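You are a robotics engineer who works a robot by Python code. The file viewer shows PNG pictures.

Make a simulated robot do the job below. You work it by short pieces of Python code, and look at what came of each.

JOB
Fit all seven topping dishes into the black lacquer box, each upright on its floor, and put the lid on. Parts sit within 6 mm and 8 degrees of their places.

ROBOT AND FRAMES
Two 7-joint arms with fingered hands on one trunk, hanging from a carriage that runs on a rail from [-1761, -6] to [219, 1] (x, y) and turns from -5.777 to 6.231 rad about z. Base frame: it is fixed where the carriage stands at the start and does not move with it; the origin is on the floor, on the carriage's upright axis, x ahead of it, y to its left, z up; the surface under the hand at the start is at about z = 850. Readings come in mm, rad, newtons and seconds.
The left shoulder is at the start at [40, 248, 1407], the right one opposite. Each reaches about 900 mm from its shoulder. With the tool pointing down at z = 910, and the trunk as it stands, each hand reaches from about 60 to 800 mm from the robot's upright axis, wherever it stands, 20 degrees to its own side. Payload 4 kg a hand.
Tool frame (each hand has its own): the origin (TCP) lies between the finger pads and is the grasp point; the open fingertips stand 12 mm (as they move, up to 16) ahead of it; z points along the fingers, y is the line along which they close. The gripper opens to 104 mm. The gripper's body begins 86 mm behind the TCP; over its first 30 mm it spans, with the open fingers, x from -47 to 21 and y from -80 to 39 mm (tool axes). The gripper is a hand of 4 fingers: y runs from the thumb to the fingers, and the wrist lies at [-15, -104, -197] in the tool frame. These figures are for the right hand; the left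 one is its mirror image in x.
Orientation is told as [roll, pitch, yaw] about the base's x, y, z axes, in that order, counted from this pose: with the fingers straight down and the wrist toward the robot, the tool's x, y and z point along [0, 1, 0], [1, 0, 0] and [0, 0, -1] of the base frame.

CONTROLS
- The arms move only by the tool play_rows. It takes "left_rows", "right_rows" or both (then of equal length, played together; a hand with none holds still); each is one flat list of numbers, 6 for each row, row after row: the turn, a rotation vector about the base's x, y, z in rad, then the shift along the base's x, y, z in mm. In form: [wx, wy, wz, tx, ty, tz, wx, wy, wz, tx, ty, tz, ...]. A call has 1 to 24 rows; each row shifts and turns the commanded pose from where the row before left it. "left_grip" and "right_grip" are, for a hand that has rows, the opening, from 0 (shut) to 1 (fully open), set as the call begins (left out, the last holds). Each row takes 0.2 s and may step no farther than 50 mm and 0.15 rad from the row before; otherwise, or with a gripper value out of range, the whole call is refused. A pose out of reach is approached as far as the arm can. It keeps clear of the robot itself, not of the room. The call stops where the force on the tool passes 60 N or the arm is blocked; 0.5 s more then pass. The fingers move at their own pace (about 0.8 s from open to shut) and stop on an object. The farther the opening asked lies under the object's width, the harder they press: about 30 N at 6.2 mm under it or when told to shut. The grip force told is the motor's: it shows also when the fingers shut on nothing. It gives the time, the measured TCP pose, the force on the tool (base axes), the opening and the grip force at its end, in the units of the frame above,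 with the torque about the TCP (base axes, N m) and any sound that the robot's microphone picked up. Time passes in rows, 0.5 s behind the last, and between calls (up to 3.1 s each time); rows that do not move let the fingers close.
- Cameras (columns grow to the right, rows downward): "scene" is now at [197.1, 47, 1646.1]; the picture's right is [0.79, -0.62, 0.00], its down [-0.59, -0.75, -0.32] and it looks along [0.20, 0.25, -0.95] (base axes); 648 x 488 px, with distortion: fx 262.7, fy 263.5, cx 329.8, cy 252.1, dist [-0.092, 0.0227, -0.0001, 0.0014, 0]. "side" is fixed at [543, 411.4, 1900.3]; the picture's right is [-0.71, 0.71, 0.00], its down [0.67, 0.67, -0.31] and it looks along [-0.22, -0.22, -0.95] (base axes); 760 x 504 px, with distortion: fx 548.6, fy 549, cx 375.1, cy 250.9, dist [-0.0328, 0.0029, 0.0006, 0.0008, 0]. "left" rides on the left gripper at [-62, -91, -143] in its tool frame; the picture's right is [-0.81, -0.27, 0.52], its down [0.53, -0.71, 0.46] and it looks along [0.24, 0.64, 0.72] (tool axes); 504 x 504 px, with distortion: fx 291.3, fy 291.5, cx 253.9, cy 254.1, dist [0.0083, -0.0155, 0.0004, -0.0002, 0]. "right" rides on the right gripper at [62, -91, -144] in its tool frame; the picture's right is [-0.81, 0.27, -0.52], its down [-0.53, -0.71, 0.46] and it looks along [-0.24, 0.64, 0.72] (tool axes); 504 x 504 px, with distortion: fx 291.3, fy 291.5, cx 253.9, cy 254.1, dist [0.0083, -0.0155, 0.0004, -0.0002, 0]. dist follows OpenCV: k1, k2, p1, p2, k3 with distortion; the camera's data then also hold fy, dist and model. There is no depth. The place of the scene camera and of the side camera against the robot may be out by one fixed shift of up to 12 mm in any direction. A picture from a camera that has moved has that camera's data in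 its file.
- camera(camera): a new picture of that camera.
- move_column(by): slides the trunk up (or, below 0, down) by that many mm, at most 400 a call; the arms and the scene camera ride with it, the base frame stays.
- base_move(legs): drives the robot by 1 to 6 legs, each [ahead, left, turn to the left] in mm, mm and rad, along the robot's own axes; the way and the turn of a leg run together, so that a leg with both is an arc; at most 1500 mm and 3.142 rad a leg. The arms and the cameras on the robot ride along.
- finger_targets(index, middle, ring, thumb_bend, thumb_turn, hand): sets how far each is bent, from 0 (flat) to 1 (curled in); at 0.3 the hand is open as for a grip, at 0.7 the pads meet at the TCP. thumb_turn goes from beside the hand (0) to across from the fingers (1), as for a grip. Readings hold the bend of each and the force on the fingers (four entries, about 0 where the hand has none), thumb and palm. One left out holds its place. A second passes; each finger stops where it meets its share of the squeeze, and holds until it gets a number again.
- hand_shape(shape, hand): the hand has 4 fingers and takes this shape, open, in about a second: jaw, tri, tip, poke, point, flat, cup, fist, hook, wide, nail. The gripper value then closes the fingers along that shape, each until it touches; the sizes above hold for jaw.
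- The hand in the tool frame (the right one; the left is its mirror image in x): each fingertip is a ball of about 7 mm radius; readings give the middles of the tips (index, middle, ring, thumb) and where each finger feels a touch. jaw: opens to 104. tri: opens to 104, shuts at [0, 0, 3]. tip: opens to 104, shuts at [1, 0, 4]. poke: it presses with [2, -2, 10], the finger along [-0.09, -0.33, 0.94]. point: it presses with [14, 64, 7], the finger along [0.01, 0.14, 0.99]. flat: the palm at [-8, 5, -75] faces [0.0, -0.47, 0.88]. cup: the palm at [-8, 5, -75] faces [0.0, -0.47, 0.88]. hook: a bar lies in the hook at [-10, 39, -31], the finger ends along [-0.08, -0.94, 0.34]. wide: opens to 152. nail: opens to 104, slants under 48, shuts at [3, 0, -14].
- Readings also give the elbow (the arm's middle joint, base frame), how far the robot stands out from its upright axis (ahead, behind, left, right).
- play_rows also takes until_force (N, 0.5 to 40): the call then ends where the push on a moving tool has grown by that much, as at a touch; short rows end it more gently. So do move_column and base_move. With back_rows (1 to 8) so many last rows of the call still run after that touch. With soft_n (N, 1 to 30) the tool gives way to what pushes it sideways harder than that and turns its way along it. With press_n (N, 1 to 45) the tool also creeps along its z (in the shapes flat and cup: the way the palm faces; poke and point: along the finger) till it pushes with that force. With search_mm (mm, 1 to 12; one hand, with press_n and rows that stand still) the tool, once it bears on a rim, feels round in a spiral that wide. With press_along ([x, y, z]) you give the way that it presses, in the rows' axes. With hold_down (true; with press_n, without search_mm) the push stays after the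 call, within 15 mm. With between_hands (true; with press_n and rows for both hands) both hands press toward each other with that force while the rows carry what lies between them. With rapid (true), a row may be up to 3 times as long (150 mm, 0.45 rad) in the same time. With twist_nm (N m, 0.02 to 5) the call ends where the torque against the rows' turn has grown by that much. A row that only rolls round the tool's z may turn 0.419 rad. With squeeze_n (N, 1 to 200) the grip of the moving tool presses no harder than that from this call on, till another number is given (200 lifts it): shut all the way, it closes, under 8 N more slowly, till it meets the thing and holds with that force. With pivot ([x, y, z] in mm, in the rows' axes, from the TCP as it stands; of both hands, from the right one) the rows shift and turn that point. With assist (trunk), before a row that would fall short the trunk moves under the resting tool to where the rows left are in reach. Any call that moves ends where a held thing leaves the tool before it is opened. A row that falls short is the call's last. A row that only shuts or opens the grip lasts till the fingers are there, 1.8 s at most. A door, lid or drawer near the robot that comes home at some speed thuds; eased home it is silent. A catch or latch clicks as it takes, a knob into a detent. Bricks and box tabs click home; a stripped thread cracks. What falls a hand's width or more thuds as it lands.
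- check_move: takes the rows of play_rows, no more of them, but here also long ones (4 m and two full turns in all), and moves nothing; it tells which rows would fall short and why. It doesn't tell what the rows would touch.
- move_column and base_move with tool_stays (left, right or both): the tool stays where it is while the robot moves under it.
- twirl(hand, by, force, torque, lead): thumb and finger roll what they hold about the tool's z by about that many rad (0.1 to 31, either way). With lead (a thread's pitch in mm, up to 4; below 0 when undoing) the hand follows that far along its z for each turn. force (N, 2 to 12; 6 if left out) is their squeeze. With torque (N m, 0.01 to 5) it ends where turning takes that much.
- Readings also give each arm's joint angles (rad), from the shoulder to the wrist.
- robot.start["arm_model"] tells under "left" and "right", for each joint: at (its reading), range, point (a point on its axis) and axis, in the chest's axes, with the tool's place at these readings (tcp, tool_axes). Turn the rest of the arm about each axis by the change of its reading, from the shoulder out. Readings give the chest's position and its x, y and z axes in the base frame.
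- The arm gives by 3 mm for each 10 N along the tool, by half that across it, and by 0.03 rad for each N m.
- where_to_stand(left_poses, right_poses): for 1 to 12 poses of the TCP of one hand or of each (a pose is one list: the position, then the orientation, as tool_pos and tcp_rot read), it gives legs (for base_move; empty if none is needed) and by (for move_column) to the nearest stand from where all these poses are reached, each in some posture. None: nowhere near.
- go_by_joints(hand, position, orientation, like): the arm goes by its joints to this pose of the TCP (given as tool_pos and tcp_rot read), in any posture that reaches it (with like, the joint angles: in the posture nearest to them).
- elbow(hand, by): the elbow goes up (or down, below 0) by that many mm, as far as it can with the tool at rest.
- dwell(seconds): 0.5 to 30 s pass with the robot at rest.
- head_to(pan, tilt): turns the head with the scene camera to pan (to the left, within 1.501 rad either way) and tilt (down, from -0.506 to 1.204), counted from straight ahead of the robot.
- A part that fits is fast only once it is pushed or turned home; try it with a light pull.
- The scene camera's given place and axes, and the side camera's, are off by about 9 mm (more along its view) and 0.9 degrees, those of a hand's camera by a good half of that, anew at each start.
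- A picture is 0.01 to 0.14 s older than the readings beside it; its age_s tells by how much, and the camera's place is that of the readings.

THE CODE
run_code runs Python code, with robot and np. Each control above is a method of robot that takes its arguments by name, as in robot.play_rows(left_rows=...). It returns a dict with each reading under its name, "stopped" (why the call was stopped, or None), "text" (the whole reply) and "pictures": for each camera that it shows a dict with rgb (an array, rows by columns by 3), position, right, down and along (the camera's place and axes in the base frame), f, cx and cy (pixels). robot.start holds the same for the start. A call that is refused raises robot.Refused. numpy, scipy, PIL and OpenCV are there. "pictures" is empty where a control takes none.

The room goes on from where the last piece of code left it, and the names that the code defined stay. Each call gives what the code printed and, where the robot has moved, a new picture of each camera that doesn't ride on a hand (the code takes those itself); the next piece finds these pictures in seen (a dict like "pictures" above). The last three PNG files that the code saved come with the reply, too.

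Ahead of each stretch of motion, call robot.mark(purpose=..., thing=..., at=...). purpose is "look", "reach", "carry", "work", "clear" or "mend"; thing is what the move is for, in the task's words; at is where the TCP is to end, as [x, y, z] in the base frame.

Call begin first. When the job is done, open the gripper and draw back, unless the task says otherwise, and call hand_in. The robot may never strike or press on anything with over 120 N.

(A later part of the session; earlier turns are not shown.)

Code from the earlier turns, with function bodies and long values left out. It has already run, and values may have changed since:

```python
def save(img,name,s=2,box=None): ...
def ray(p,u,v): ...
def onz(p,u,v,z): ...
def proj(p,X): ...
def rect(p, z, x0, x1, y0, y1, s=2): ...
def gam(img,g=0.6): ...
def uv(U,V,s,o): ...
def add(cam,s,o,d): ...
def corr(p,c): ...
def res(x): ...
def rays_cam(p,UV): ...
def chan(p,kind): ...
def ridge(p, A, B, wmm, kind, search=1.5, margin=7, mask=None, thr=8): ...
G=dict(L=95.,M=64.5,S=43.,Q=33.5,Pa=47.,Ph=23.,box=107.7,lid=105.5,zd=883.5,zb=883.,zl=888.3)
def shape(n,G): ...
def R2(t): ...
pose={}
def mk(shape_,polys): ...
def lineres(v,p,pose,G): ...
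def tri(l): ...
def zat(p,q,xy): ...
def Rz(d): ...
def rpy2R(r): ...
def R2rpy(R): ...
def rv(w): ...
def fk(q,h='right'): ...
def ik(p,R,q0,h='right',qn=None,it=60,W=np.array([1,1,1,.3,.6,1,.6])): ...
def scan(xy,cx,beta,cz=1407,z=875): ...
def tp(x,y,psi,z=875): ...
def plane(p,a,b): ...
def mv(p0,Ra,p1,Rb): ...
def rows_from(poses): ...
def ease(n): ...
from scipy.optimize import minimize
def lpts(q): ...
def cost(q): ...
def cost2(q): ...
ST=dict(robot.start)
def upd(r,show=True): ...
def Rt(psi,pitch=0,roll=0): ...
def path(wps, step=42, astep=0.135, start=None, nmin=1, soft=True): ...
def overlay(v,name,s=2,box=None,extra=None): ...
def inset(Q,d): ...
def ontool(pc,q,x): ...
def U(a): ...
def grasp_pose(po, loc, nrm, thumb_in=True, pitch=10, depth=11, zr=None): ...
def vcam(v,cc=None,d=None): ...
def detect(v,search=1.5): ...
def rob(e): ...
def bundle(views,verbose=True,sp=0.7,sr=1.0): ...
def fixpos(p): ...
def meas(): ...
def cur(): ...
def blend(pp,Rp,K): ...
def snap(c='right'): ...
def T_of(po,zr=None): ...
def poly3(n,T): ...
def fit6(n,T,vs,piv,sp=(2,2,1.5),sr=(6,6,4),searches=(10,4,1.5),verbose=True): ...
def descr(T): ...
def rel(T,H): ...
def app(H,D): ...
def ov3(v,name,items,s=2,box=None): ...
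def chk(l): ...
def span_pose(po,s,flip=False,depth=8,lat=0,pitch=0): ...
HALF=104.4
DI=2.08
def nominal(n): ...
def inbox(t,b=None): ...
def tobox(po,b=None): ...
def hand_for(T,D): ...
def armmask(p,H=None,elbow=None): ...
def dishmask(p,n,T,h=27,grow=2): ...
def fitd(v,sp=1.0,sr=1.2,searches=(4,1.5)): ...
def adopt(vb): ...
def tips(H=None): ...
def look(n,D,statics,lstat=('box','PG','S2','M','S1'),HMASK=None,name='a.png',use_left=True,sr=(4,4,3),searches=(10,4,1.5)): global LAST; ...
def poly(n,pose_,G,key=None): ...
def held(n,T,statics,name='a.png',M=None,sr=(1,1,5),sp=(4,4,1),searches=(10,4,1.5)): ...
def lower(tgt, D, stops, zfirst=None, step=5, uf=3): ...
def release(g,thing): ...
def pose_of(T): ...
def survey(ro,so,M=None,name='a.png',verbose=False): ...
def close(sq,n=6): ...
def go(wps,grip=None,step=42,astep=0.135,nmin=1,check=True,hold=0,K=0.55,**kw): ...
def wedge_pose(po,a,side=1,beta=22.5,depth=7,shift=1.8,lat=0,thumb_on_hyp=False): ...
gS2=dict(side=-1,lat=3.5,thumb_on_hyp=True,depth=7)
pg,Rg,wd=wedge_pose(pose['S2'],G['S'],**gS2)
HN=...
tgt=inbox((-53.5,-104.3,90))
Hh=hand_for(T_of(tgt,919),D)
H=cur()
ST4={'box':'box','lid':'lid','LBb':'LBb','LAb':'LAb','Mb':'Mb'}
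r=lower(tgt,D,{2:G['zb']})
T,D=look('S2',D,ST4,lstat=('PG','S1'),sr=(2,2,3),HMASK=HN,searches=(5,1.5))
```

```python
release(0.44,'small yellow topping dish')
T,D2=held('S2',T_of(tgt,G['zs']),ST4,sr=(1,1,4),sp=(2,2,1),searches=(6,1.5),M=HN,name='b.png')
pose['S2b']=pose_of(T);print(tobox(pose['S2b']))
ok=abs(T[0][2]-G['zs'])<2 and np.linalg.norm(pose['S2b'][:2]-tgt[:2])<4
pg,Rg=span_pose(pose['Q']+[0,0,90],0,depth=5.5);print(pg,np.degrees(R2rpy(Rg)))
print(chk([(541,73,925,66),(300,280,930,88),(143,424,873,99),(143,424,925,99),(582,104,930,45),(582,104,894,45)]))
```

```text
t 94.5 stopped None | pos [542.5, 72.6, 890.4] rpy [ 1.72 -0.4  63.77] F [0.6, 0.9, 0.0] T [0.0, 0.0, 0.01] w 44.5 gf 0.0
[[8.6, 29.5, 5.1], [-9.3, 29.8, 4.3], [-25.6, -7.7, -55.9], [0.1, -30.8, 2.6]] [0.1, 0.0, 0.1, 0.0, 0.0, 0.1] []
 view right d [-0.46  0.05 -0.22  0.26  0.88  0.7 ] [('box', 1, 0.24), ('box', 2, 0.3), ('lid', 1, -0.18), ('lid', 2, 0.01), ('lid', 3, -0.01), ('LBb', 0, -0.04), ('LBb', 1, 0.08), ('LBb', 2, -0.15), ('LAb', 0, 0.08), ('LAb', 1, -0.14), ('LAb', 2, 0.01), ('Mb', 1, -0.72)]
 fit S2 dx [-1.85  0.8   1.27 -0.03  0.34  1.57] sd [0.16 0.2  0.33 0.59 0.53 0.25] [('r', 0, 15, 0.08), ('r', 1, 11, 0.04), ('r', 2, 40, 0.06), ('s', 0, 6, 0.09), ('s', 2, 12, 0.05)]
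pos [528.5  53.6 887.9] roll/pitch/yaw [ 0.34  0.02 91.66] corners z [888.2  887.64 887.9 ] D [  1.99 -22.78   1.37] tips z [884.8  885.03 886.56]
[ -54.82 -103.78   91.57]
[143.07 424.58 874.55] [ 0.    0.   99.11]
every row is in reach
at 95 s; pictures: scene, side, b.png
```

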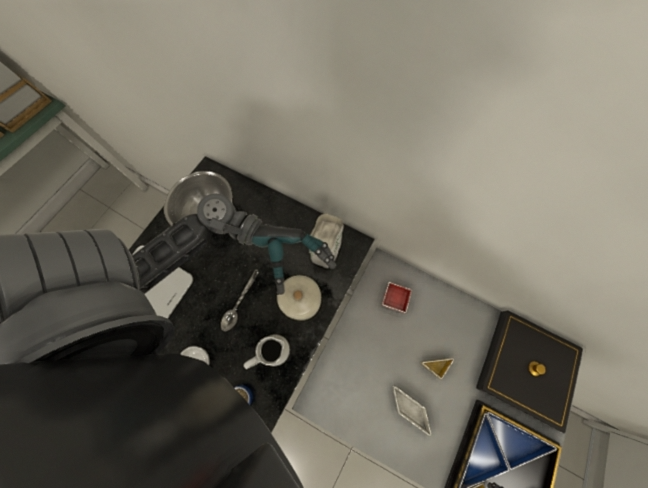

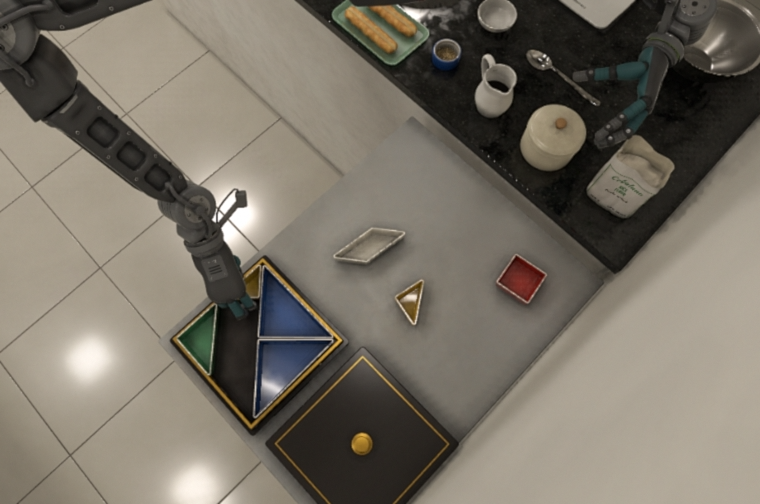

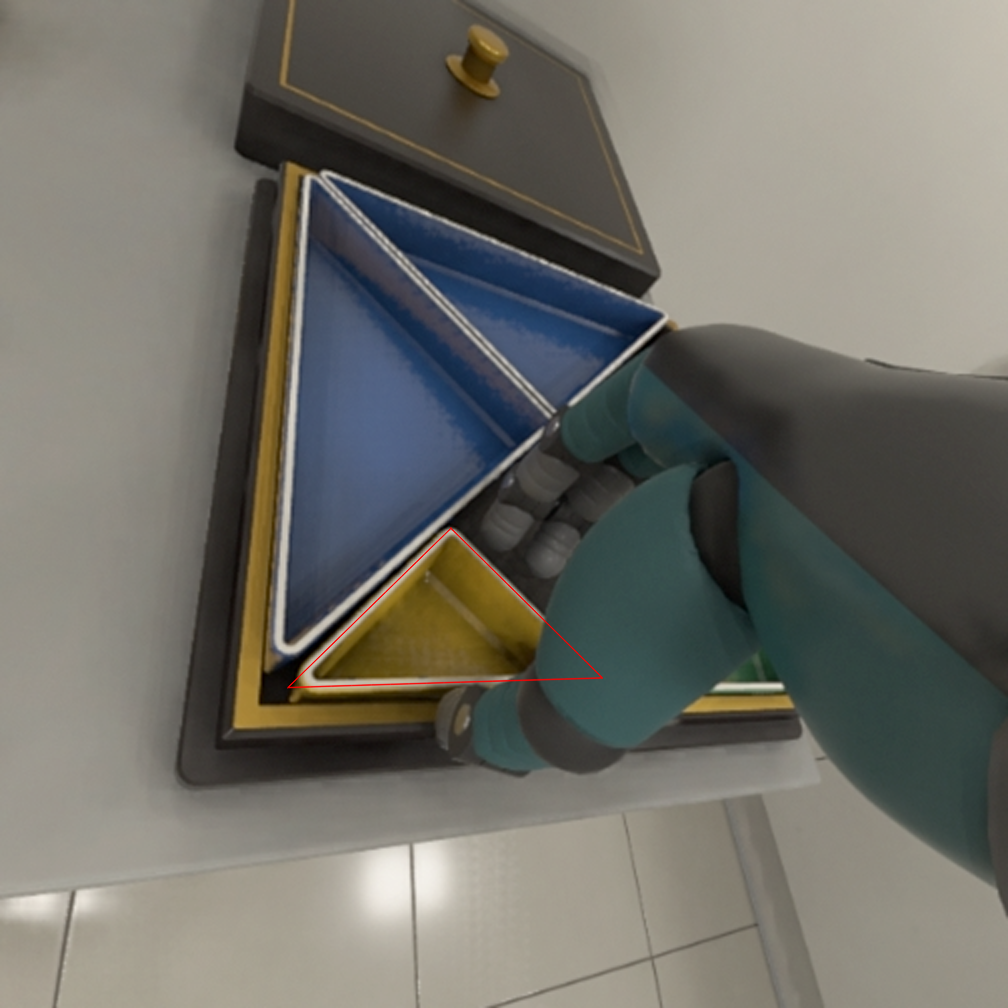

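```python
H=cur()
r=go([(H[0]+[0,0,22],H[1])],step=16)
robot.mark(purpose='reach',thing='red square topping dish',at=pg.round(0).tolist())
r=go([(H[0]+[-40,32,42],Rt(68)),(pg+[40,-36,50],Rt(96)),(pg+[0,0,24],Rg)],step=44,grip=0.88)
print(ST['right_fingertips'],ST['right_joint angles'],ST['right_elbow'],ST['chest position'])
v,vs=survey(['Q'],['box','lid','LAb','LBb','Mb','S2b']);print(pose['Q'],cur()[0])
```

```text
t 95.3 stopped None | pos [540.7, 73.3, 911.1] rpy [ 1.72 -0.4  63.77] F [-0.1, 0.1, -0.5] T [-0.02, -0.01, -0.01] w 44.7 gf 0.1
t 99.0 stopped None | pos [142.5, 426.3, 898.4] rpy [ 0.23 -0.4  99.01] F [-0.3, 0.4, 0.0] T [-0.02, -0.02, -0.01] w 91.8 gf 0.0
[[9.0, 52.6, 3.9], [-9.1, 52.8, 4.1], [-24.7, -7.6, -55.7], [-0.1, -53.3, 3.0]] [1.107, 0.363, -1.93, 1.651, 0.335, -0.827, 1.332] [433.4, 152.6, 1262.6] [-0.4, -0.3, 1410.3]
 view right d [-0.21  0.59  0.07  0.12  0.06 -0.  ] [('Q', 0, 0.0), ('Q', 1, -0.0), ('Q', 2, 0.01)]
{'LBb': [-104.67, -0.05, 0.09], 'LAb': [-3.03, 103.19, -89.48], 'Mb': [55.85, -56.35, -44.9], 'S2b': [-54.28, -103.89, 91.92]} box [583.21 157.41   0.11] zs 886.6 zd 877.0
[143.42 424.14   9.13] [142.6  426.01 898.56]
at 99 s; pictures: scene, side, a.png
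```

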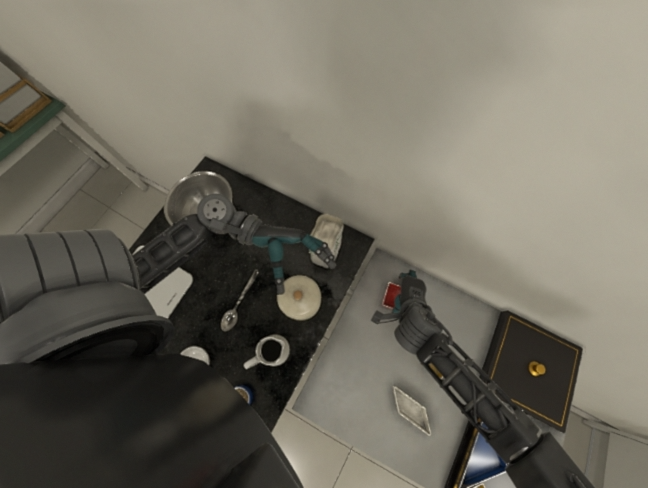

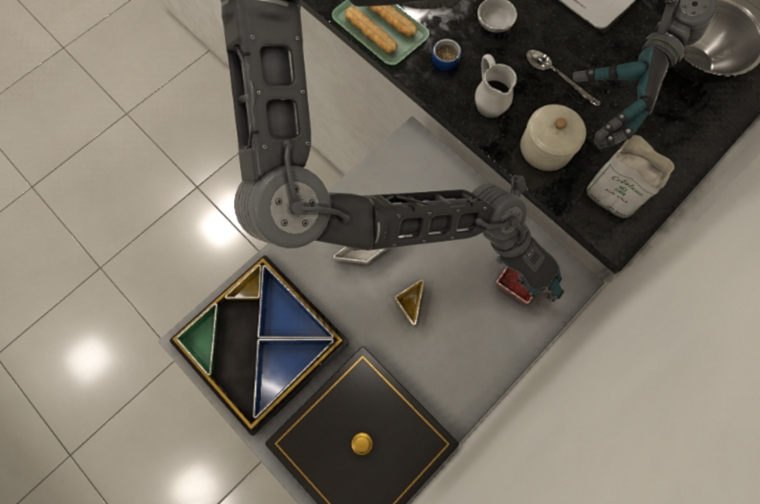

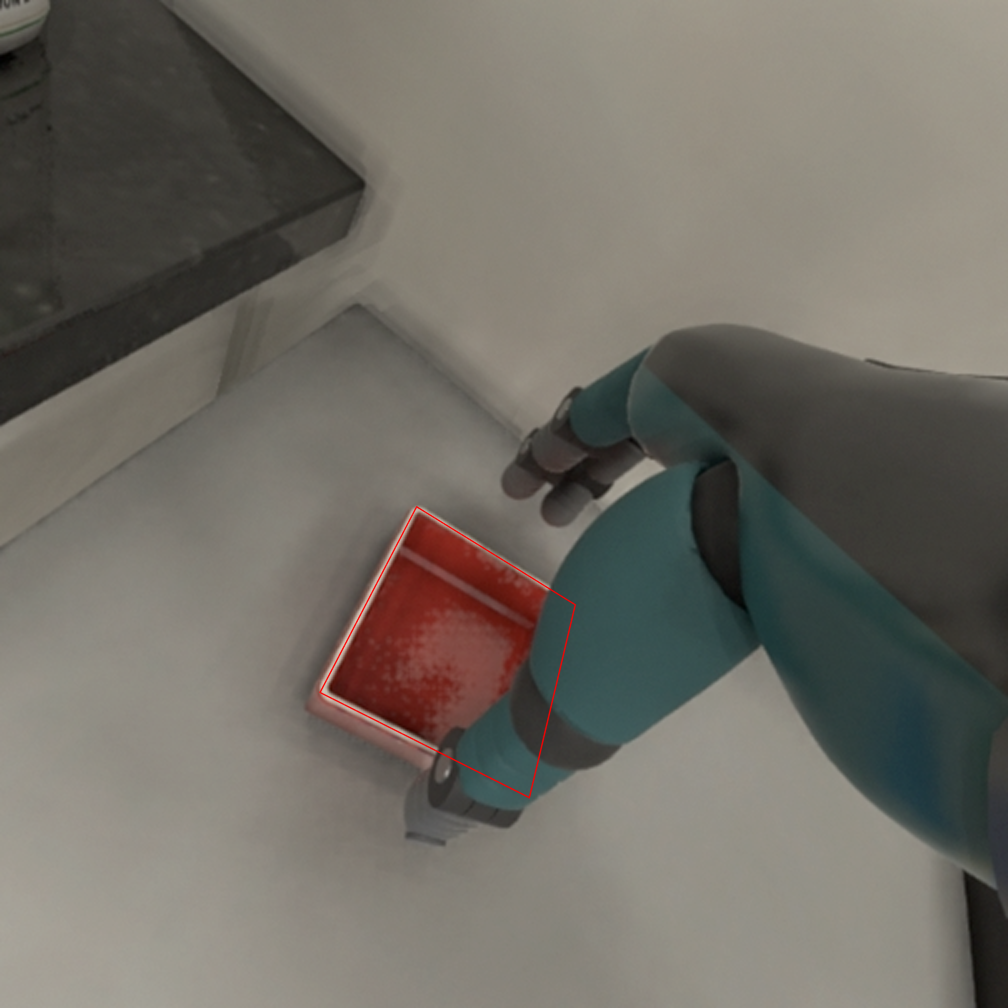

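```python
def core(n,po):
    q=shape(n,G)@R2(np.radians(po[2])).T+po[:2];return inset(np.c_[q,np.zeros(len(q))],1.2)[:,:2]
def pdist(A,B):
    best=-1e9
    for P1,P2 in((A,B),(B,A)):
        c=P1.mean(0)
        for i in range(len(P1)):
            t=P1[(i+1)%len(P1)]-P1[i];nn=np.array([-t[1],t[0]])/np.linalg.norm(t);nn*=np.sign(nn@(P1[i]-c))
            best=max(best,((P2-P1[i])@nn).min())
    return best-5.0
h=HALF
NOM=dict(LB=(-h+DI,0,0),LA=(0,h-DI,-90),M=(h/2+DI*.707,-h/2-DI*.707,-45),S2=(-h/2,-h+DI,90),Q=(0,-h/2,45),S1=(h/2-DI,0,180),PG=(h*.75,h*.25,90))
def gaps(L):
    C={n:core(n,np.array(p)) for n,p in L.items()};g={}
    for a in C:
        g[a,'wall']=106.5-2.5+0.7-np.abs(C[a]).max()
        for b in C:
            if a<b: g[a,b]=pdist(C[a],C[b])
    return g
def layout(free):
    fixed={k[:-1]:tobox(pose[k]) for k in pose if k.endswith('b')}
    def L(x): return {**fixed,**{n:np.array(NOM[n])+[x[2*i],x[2*i+1],0] for i,n in enumerate(free)}}
    def f(x):
        g=gaps(L(x));return sum(np.exp(-(v+(1.2 if k[1]=='wall' else 0))/1.2) for k,v in g.items() if k[0] in free or k[1] in free)+0.002*x@x
    x=minimize(f,np.zeros(2*len(free)),method='Powell').x;R=L(x)
    print(x,{k:round(float(v),1) for k,v in gaps(R).items() if v<8});return R
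LAY=layout(['Q','S1','PG'])
pg,Rg=span_pose(pose['Q']+[0,0,90],0,depth=6)
r=go([(pg+[0,0,0.6],Rg)],step=8,until_force=4)
if not r['stopped']:
    close(12)
    T,D=held('Q',T_of(pose['Q']+[0,0,90]),{})
```

```text
[ 0.91 -0.65  0.93  1.69  2.    1.31] {('LB', 'wall'): 1.1, ('LB', 'S2'): 1.6, ('LB', 'Q'): 4.1, ('LB', 'S1'): 4.8, ('LA', 'wall'): 1.8, ('LA', 'LB'): 1.0, ('LA', 'Q'): 4.6, ('LA', 'S1'): 3.0, ('LA', 'PG'): 4.5, ('M', 'wall'): 0.7, ('M', 'Q'): 3.8, ('M', 'PG'): 4.2, ('S2', 'wall'): 0.5, ('Q', 'wall'): 4.2, ('Q', 'S2'): 3.2, ('Q', 'S1'): 3.1, ('PG', 'wall'): 1.5, ('PG', 'S1'): 2.6}
t 100.5 stopped None | pos [142.9, 424.2, 874.7] rpy [ 0.11  0.17 99.06] F [-0.1, -0.7, 0.4] T [0.02, 0.02, -0.01] w 91.8 gf 0.0
t 102.8 stopped None | pos [142.9, 424.1, 874.5] rpy [ 0.11  0.17 99.06] F [0.1, -0.1, -0.5] T [0.05, 0.0, 0.01] w 67.2 gf 11.6
[[9.1, 39.6, 3.3], [-9.4, 38.7, 4.0], [-24.3, -5.3, -64.4], [0.0, -42.7, 2.5]] [5.2, 6.1, 0.1, 0.0, 11.2, 0.0]
 fit Q dx [ 0.29 -2.62 -0.2  -0.11  0.31  0.15] sd [0.13 0.32 0.49 0.45 0.66 0.26] [('r', 0, 40, 0.05), ('r', 1, 15, 0.04), ('r', 3, 14, 0.05), ('s', 2, 15, 0.05)]
pos [143.7 421.5 876.8] roll/pitch/yaw [ 0.32  0.05 99.28] corners z [876.94 877.   876.61 876.54] D [-0.29 -2.87 -2.12] tips z [871.28 870.56 872.22]
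at 103 s; pictures: scene, side, a.png
```

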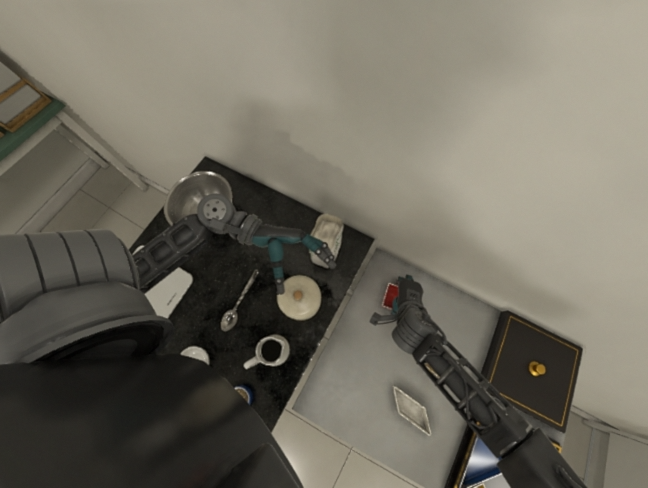

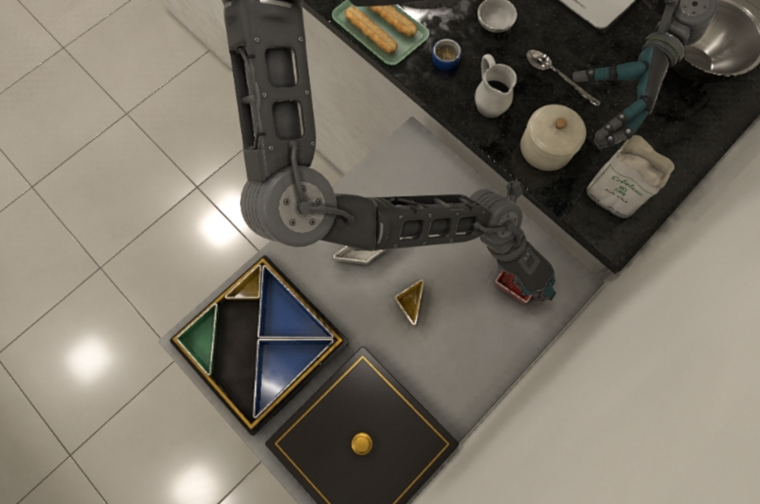

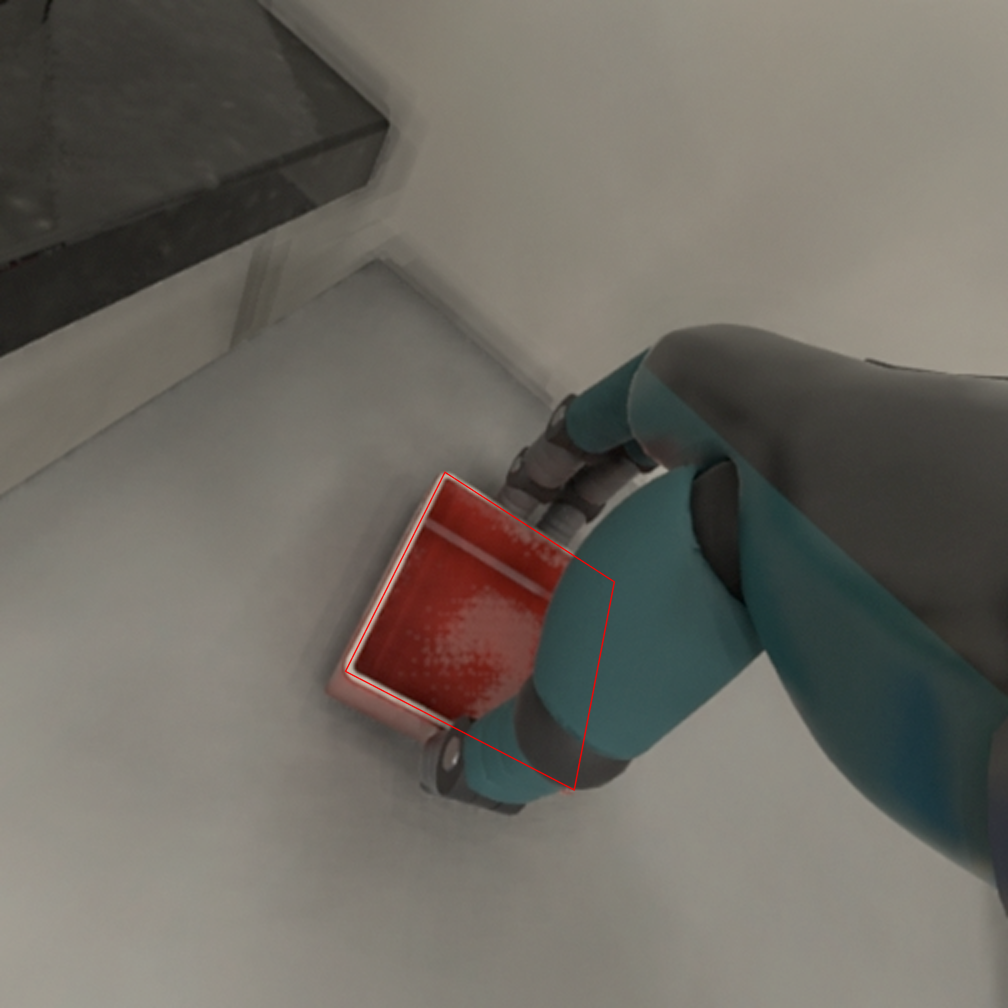

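```python
tgt=inbox((0.4,-HALF/2-1.2,45));Hh=hand_for(T_of(tgt,920),D);print(Hh[0],np.degrees(R2rpy(Hh[1])))
H=cur()
robot.mark(purpose='carry',thing='red square topping dish',at=[round(Hh[0][0]),round(Hh[0][1]),897])
r=go([(H[0]+[0,0,12],H[1]),(H[0]+[22,-16,48],Rt(97)),((380,255,938),Rt(70)),(Hh[0]+[-20,14,14],Rz(2)@Hh[1]),Hh],step=38)
print(ST['right_fingertips'],ST['right_finger forces'],ST['right_joint angles'],ST['right_elbow'])
ST4['S2b']='S2b'
T,D=look('Q',D,ST4,lstat=('PG','S1'),sr=(2,2,3));print(D[0])
```

```text
[585.54 106.24 917.87] [-0.25  0.05 44.92]
t 106.7 stopped None | pos [585.0, 103.6, 915.7] rpy [-0.11  0.06 44.86] F [0.1, -0.2, -1.2] T [0.04, 0.03, -0.02] w 68.3 gf 11.7
[[9.1, 39.6, 3.3], [-9.4, 38.7, 4.0], [-24.9, -3.9, -65.8], [0.0, -42.7, 2.5]] [5.1, 6.3, 0.0, 0.0, 11.1, 0.0] [0.941, 1.621, -1.937, 2.004, -0.066, -0.609, 1.918] [541.1, -193.3, 1394.6]
 view right d [ 0.48 -1.45  0.45 -0.07  0.18  1.57] [('box', 1, 0.18), ('lid', 2, -0.06), ('lid', 3, 0.07), ('LBb', 0, 0.07), ('LBb', 1, 0.73), ('LBb', 2, -0.01), ('LAb', 0, -0.09), ('LAb', 1, 0.27), ('LAb', 2, 0.24), ('S2b', 0, -0.25), ('S2b', 1, 0.71), ('S2b', 2, 0.03)]
 view left d [-0.47 -0.01 -0.06 -0.3  -0.01  0.1 ] [('PG', 0, -0.05), ('PG', 1, -0.14), ('PG', 2, -0.05), ('PG', 3, -0.11), ('S1', 0, -0.15), ('S1', 1, -0.05)]
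 fit Q dx [ 0.23 -0.31 -1.14 -0.22  0.01  0.22] sd [0.18 0.16 0.4  0.66 0.53 0.28] [('r', 0, 40, 0.07), ('r', 1, 15, 0.07), ('r', 3, 24, 0.04), ('s', 0, 15, 0.4), ('s', 1, 4, 0.0), ('l', 0, 6, 0.08)]
pos [584.1 101.  918.1] roll/pitch/yaw [-0.06  0.18 45.38] corners z [917.95 918.17 918.24 918.02] in box [  0.75 -56.46  45.27] tips z [913.73 913.09 914.65]
[-0.67 -2.91 -0.99]
at 107 s; pictures: scene, side, a.png
```

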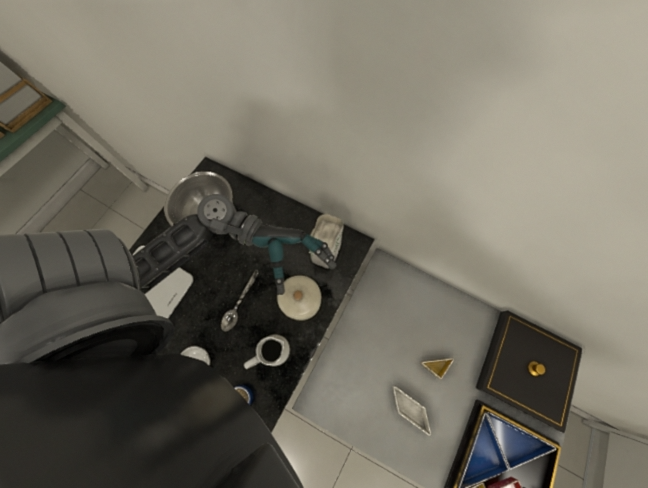

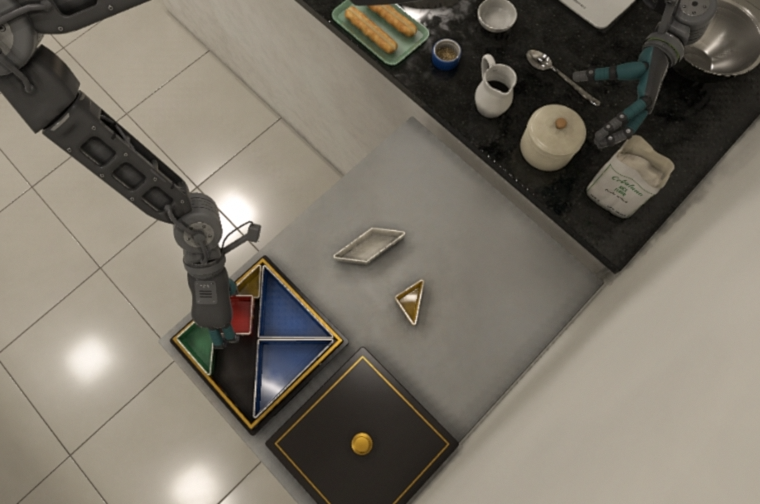

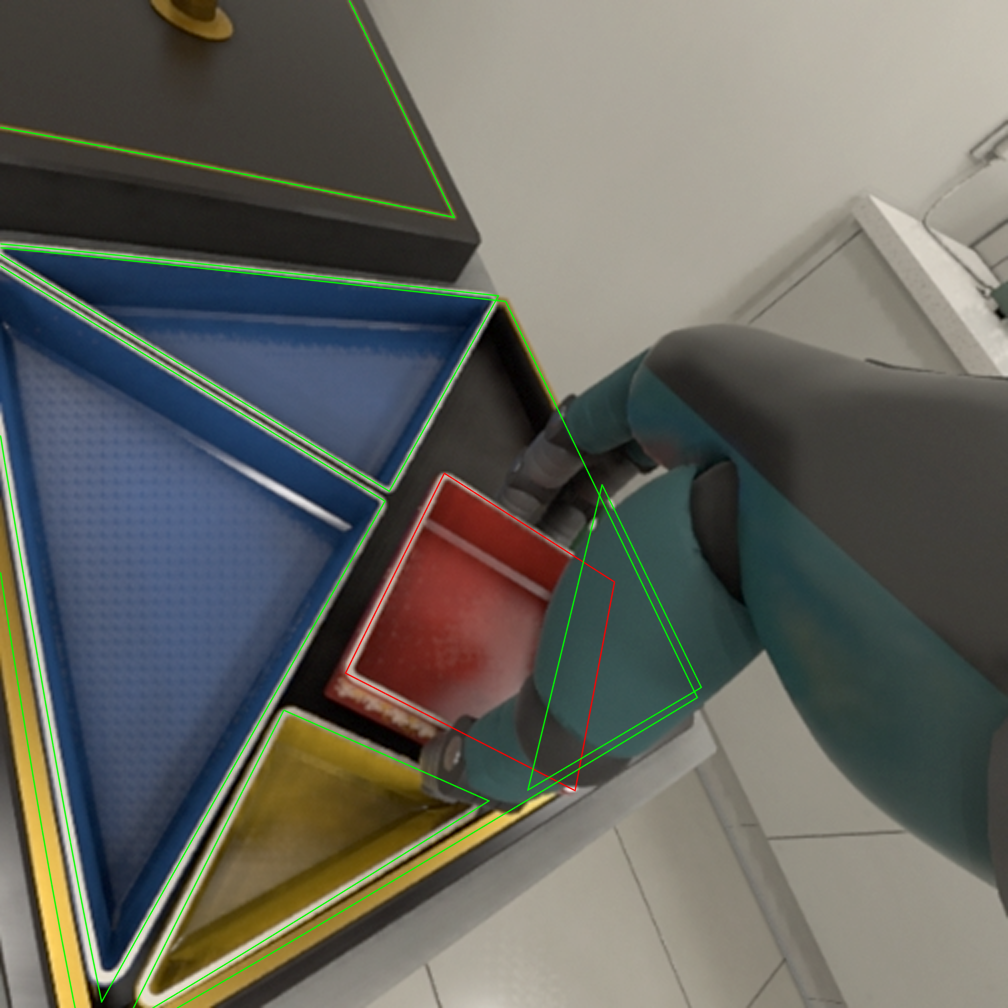

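```python
r=lower(tgt,D,{2:G['zs']+0.2},zfirst=915.5)
T,D=look('Q',D,ST4,lstat=('PG','S1'),sr=(2,2,3),searches=(5,1.5));print(D[0])
L={k[:-1]:tobox(pose[k]) for k in pose if k.endswith('b')};L['Q']=tobox(pose_of(T));print({k:round(float(v),1) for k,v in gaps(L).items() if 'Q' in k})
```

```text
rim at release 898.3
t 108.5 stopped None | pos [586.4, 107.3, 898.2] rpy [-0.17  0.06 44.86] F [0.2, -0.2, -1.8] T [0.01, -0.01, -0.01] w 66.6 gf 11.9
[[9.1, 39.6, 3.3], [-9.4, 38.7, 4.0], [-24.9, -3.9, -65.8], [0.0, -42.7, 2.5]] [5.2, 6.3, 0.0, 0.0, 11.4, 0.0]
 view right d [ 1.22 -0.2   0.56 -0.06  0.98  1.41] [('box', 2, 0.05), ('lid', 2, -0.14), ('lid', 3, 0.02), ('LBb', 0, 0.25), ('LBb', 1, 0.69), ('LBb', 2, -0.1), ('LAb', 0, -0.01), ('LAb', 1, 0.42), ('LAb', 2, 0.15), ('Mb', 1, 0.13), ('S2b', 0, -0.52), ('S2b', 1, 0.92), ('S2b', 2, -0.07)]
 view left d [-0.44  0.03 -0.1  -0.25  0.14  0.02] [('PG', 0, -0.08), ('PG', 1, -0.1), ('PG', 2, -0.05), ('PG', 3, -0.05), ('S1', 0, -0.1), ('S1', 1, -0.05)]
 fit Q dx [0.48 0.45 0.69 0.17 0.22 0.07] sd [0.39 0.25 0.81 0.8  0.58 0.29] [('r', 0, 40, 0.06), ('r', 1, 15, 0.05), ('r', 3, 24, 0.05), ('s', 0, 15, 0.25), ('l', 0, 7, 0.15)]
pos [585.9 104.8 899.9] roll/pitch/yaw [ 0.28  0.18 45.36] corners z [900.   900.22 899.88 899.66] in box [  2.55 -52.6   45.25] tips z [894.93 894.26 895.79]
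[-0.7  -2.25 -1.67]
{('LB', 'Q'): 5.1, ('LA', 'Q'): 5.4, ('M', 'Q'): 2.8, ('Q', 'wall'): 4.5, ('Q', 'S2'): 4.7}
at 108 s; pictures: scene, side, a.png
```

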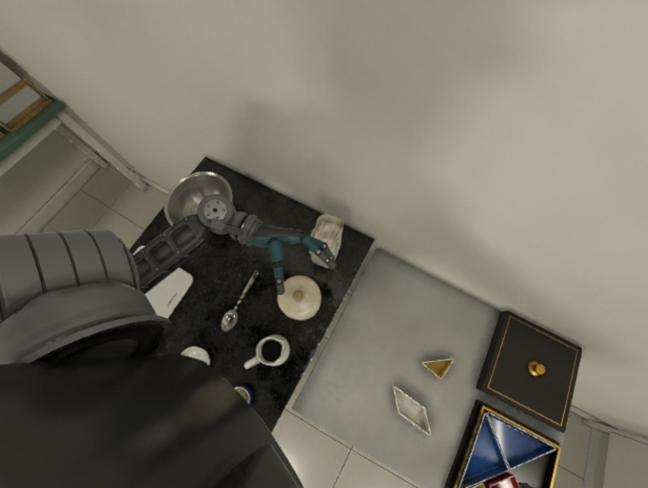

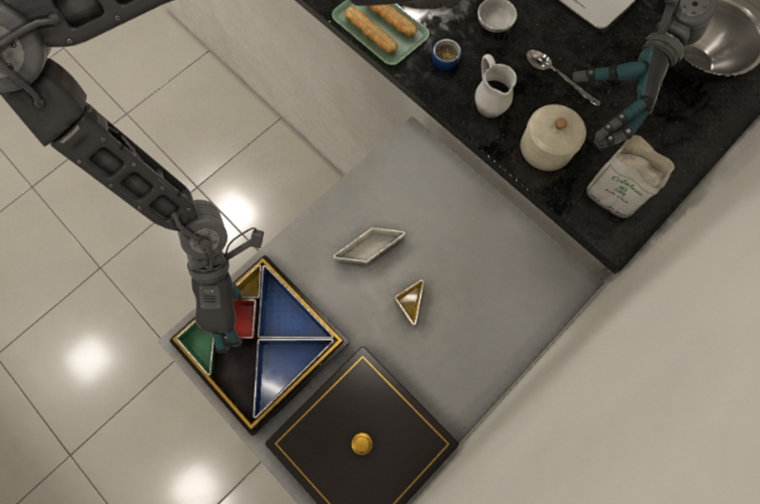

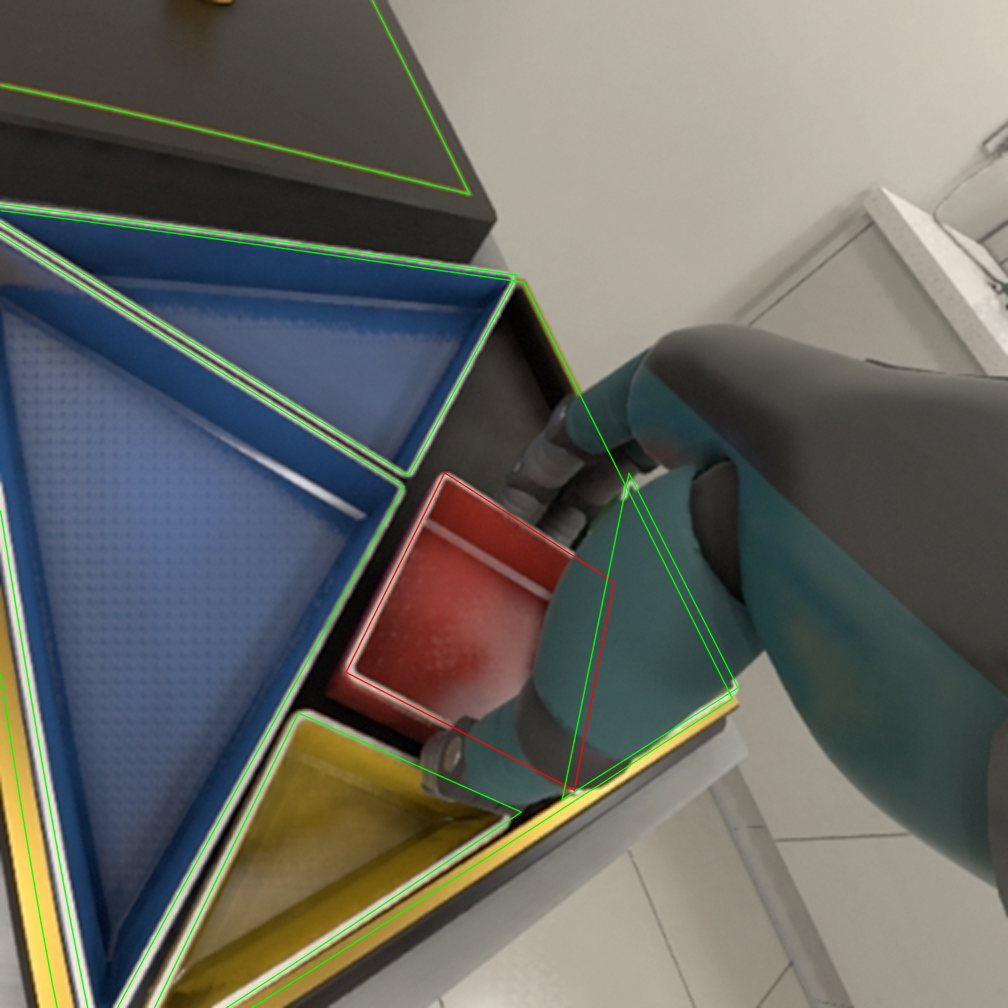

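```python
def nudge(d,dyaw=0,**kw):
    H=cur();return go([(H[0]+d,Rz(dyaw)@H[1])],K=1.0,**kw)
r=nudge([-1.9,-0.7,-1.0])
release(0.80,'red square topping dish')
T,D2=held('Q',T_of(tgt,G['zs']),ST4,sr=(1,1,4),sp=(2,2,1),searches=(8,3,1.5))
pose['Qb']=pose_of(T);print(tobox(pose['Qb']))
LAY=layout(['S1','PG'])
```

```text
t 109.1 stopped None | pos [584.8, 106.0, 897.4] rpy [-0.17  0.06 44.86] F [0.5, -0.3, -0.4] T [0.02, 0.03, 0.02] w 67.6 gf 11.3
t 110.5 stopped None | pos [585.0, 105.8, 897.7] rpy [-0.17  0.06 44.86] F [-0.2, -0.3, 0.0] T [-0.01, -0.01, 0.0] w 84.9 gf 0.1
[[9.6, 47.8, 3.4], [-10.0, 48.6, 4.1], [-25.3, -6.4, -56.5], [0.1, -50.3, 2.6]] [0.1, 0.0, 0.0, 0.0, 0.1, 0.0] []
 view right d [ 0.49 -0.07  0.66 -0.46  0.3   0.92] [('box', 1, 0.14), ('box', 2, -0.05), ('lid', 2, -0.02), ('lid', 3, -0.01), ('LBb', 0, 0.02), ('LBb', 1, 0.83), ('LBb', 2, 0.12), ('LAb', 0, 0.03), ('LAb', 1, 0.17), ('LAb', 2, 0.19), ('S2b', 0, -0.61), ('S2b', 2, -0.07)]
 fit Q dx [-0.8  -0.92 -0.21  0.4  -0.24 -0.46] sd [0.15 0.12 0.34 0.55 0.47 0.27] [('r', 0, 40, 0.04), ('r', 1, 17, 0.07), ('r', 3, 26, 0.03), ('s', 0, 14, 0.05), ('s', 1, 6, 0.05), ('s', 3, 4, 0.0)]
pos [582.9 103.2 886.3] roll/pitch/yaw [ 0.11 -0.45 44.65] corners z [886.67 886.12 885.98 886.53] D [-0.3  -3.71 11.64] tips z [894.47 893.82 895.43]
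[ -0.37 -54.22  44.54]
[0.49 0.95 1.77 1.09] {('LB', 'wall'): 1.1, ('LB', 'S2'): 1.6, ('LB', 'Q'): 3.9, ('LB', 'S1'): 4.0, ('LA', 'wall'): 1.8, ('LA', 'LB'): 1.0, ('LA', 'Q'): 5.0, ('LA', 'S1'): 3.2, ('LA', 'PG'): 4.5, ('M', 'wall'): 0.7, ('M', 'Q'): 3.5, ('M', 'PG'): 4.2, ('S2', 'wall'): 0.5, ('Q', 'wall'): 2.8, ('Q', 'S2'): 1.1, ('Q', 'S1'): 3.9, ('PG', 'wall'): 1.8, ('PG', 'S1'): 2.8}
at 111 s; pictures: scene, side, a.png
```

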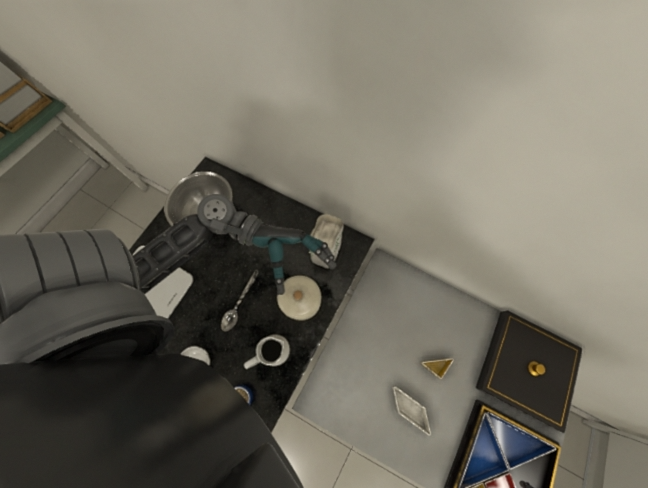

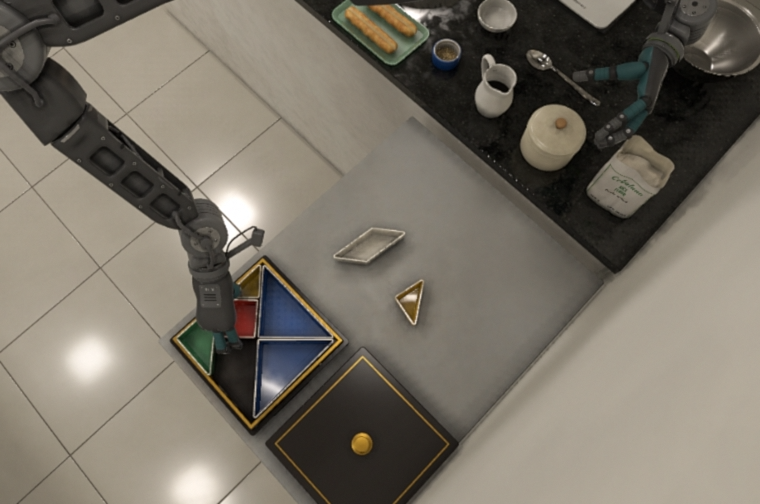

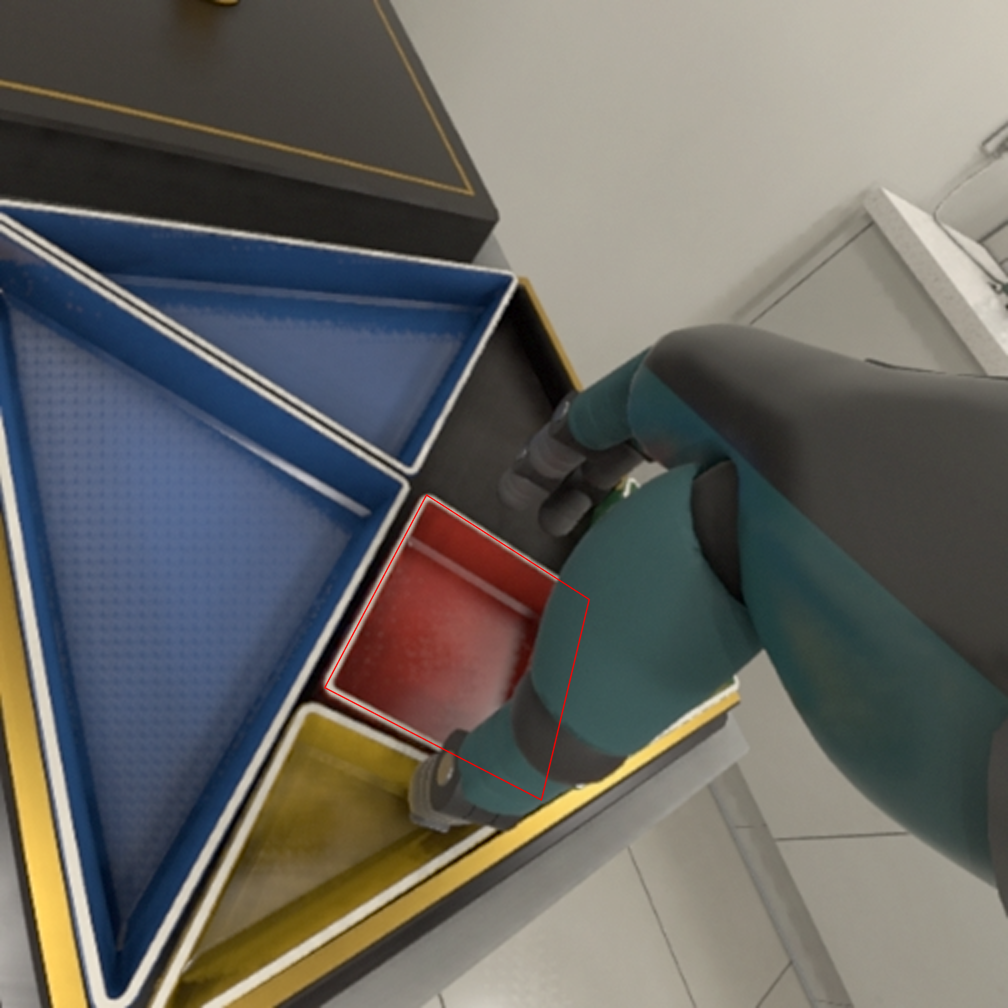

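```python
pg,Rg=span_pose(pose['PG']+[0,0,90],0,depth=6.5);pg=pg+[0,0,0.6];print(pg,np.degrees(R2rpy(Rg)))
t=chk([(560,110,930,48),(304,170,900,83),(304,170,930,83),(663,185,930,0),(663,185,890,0),(329,299,873,146),(470,220,930,80),(610,157,895,22),(570,424,905,60),(582,157,925,60)]);print(t)
H=cur()
if 'every' in t:
    robot.mark(purpose='reach',thing='white topping dish',at=pg.round(0).tolist())
    r=go([(H[0]+[0,0,16],H[1]),(H[0]+[-40,10,32],Rt(49)),(pg+[30,-6,46],Rt(80)),(pg+[0,0,24],Rg)],step=44)
    print(ST['right_fingertips'],ST['right_joint angles'],ST['right_elbow'],ST['chest position'])
    v,vs=survey(['PG','S1'],['box','lid','LAb','LBb','Mb','S2b','Qb']);print(pose['PG'],cur()[0])
    LAY=layout(['S1','PG'])
```

```text
[304.07 170.63 874.07] [ 0.    0.   82.92]
every row is in reach
t 112.8 stopped None | pos [300.3, 168.2, 896.5] rpy [ 0.06 -0.29 82.79] F [1.1, -0.5, 0.6] T [0.01, 0.01, 0.02] w 84.9 gf 0.0
[[9.6, 47.8, 3.4], [-10.0, 48.6, 4.1], [-25.3, -6.4, -56.5], [0.1, -50.3, 2.6]] [0.815, 1.168, -2.007, 2.248, -0.304, -0.929, 1.655] [547.9, -85.1, 1295.2] [0.5, -0.1, 1412.5]
 view right d [-1.19  0.38 -0.58  0.26 -0.11  1.4 ] [('PG', 0, 0.11), ('PG', 1, -0.02), ('PG', 2, 0.21), ('PG', 3, 0.02), ('S1', 0, -0.11), ('S1', 1, -0.03)]
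{'LBb': [-104.63, -0.1, 0.08], 'LAb': [-3.1, 103.07, -89.48], 'Mb': [55.83, -56.36, -44.86], 'S2b': [-54.18, -103.32, 91.35], 'Qb': [-0.65, -54.06, 44.39]} box [583.13 157.52   0.12] zs 886.6 zd 877.0
[304.33 170.31  -7.11] [300.73 169.75 896.74]
[0.47 0.92 1.76 1.11] {('LB', 'wall'): 1.1, ('LB', 'S2'): 1.5, ('LB', 'Q'): 3.5, ('LB', 'S1'): 4.0, ('LA', 'wall'): 1.9, ('LA', 'LB'): 0.9, ('LA', 'Q'): 4.8, ('LA', 'S1'): 3.2, ('LA', 'PG'): 4.5, ('M', 'wall'): 0.6, ('M', 'Q'): 3.8, ('M', 'PG'): 4.1, ('S2', 'wall'): 1.5, ('Q', 'wall'): 3.0, ('Q', 'S2'): 0.8, ('Q', 'S1'): 3.9, ('PG', 'wall'): 1.7, ('PG', 'S1'): 2.8}
at 113 s; pictures: scene, side, a.png
```

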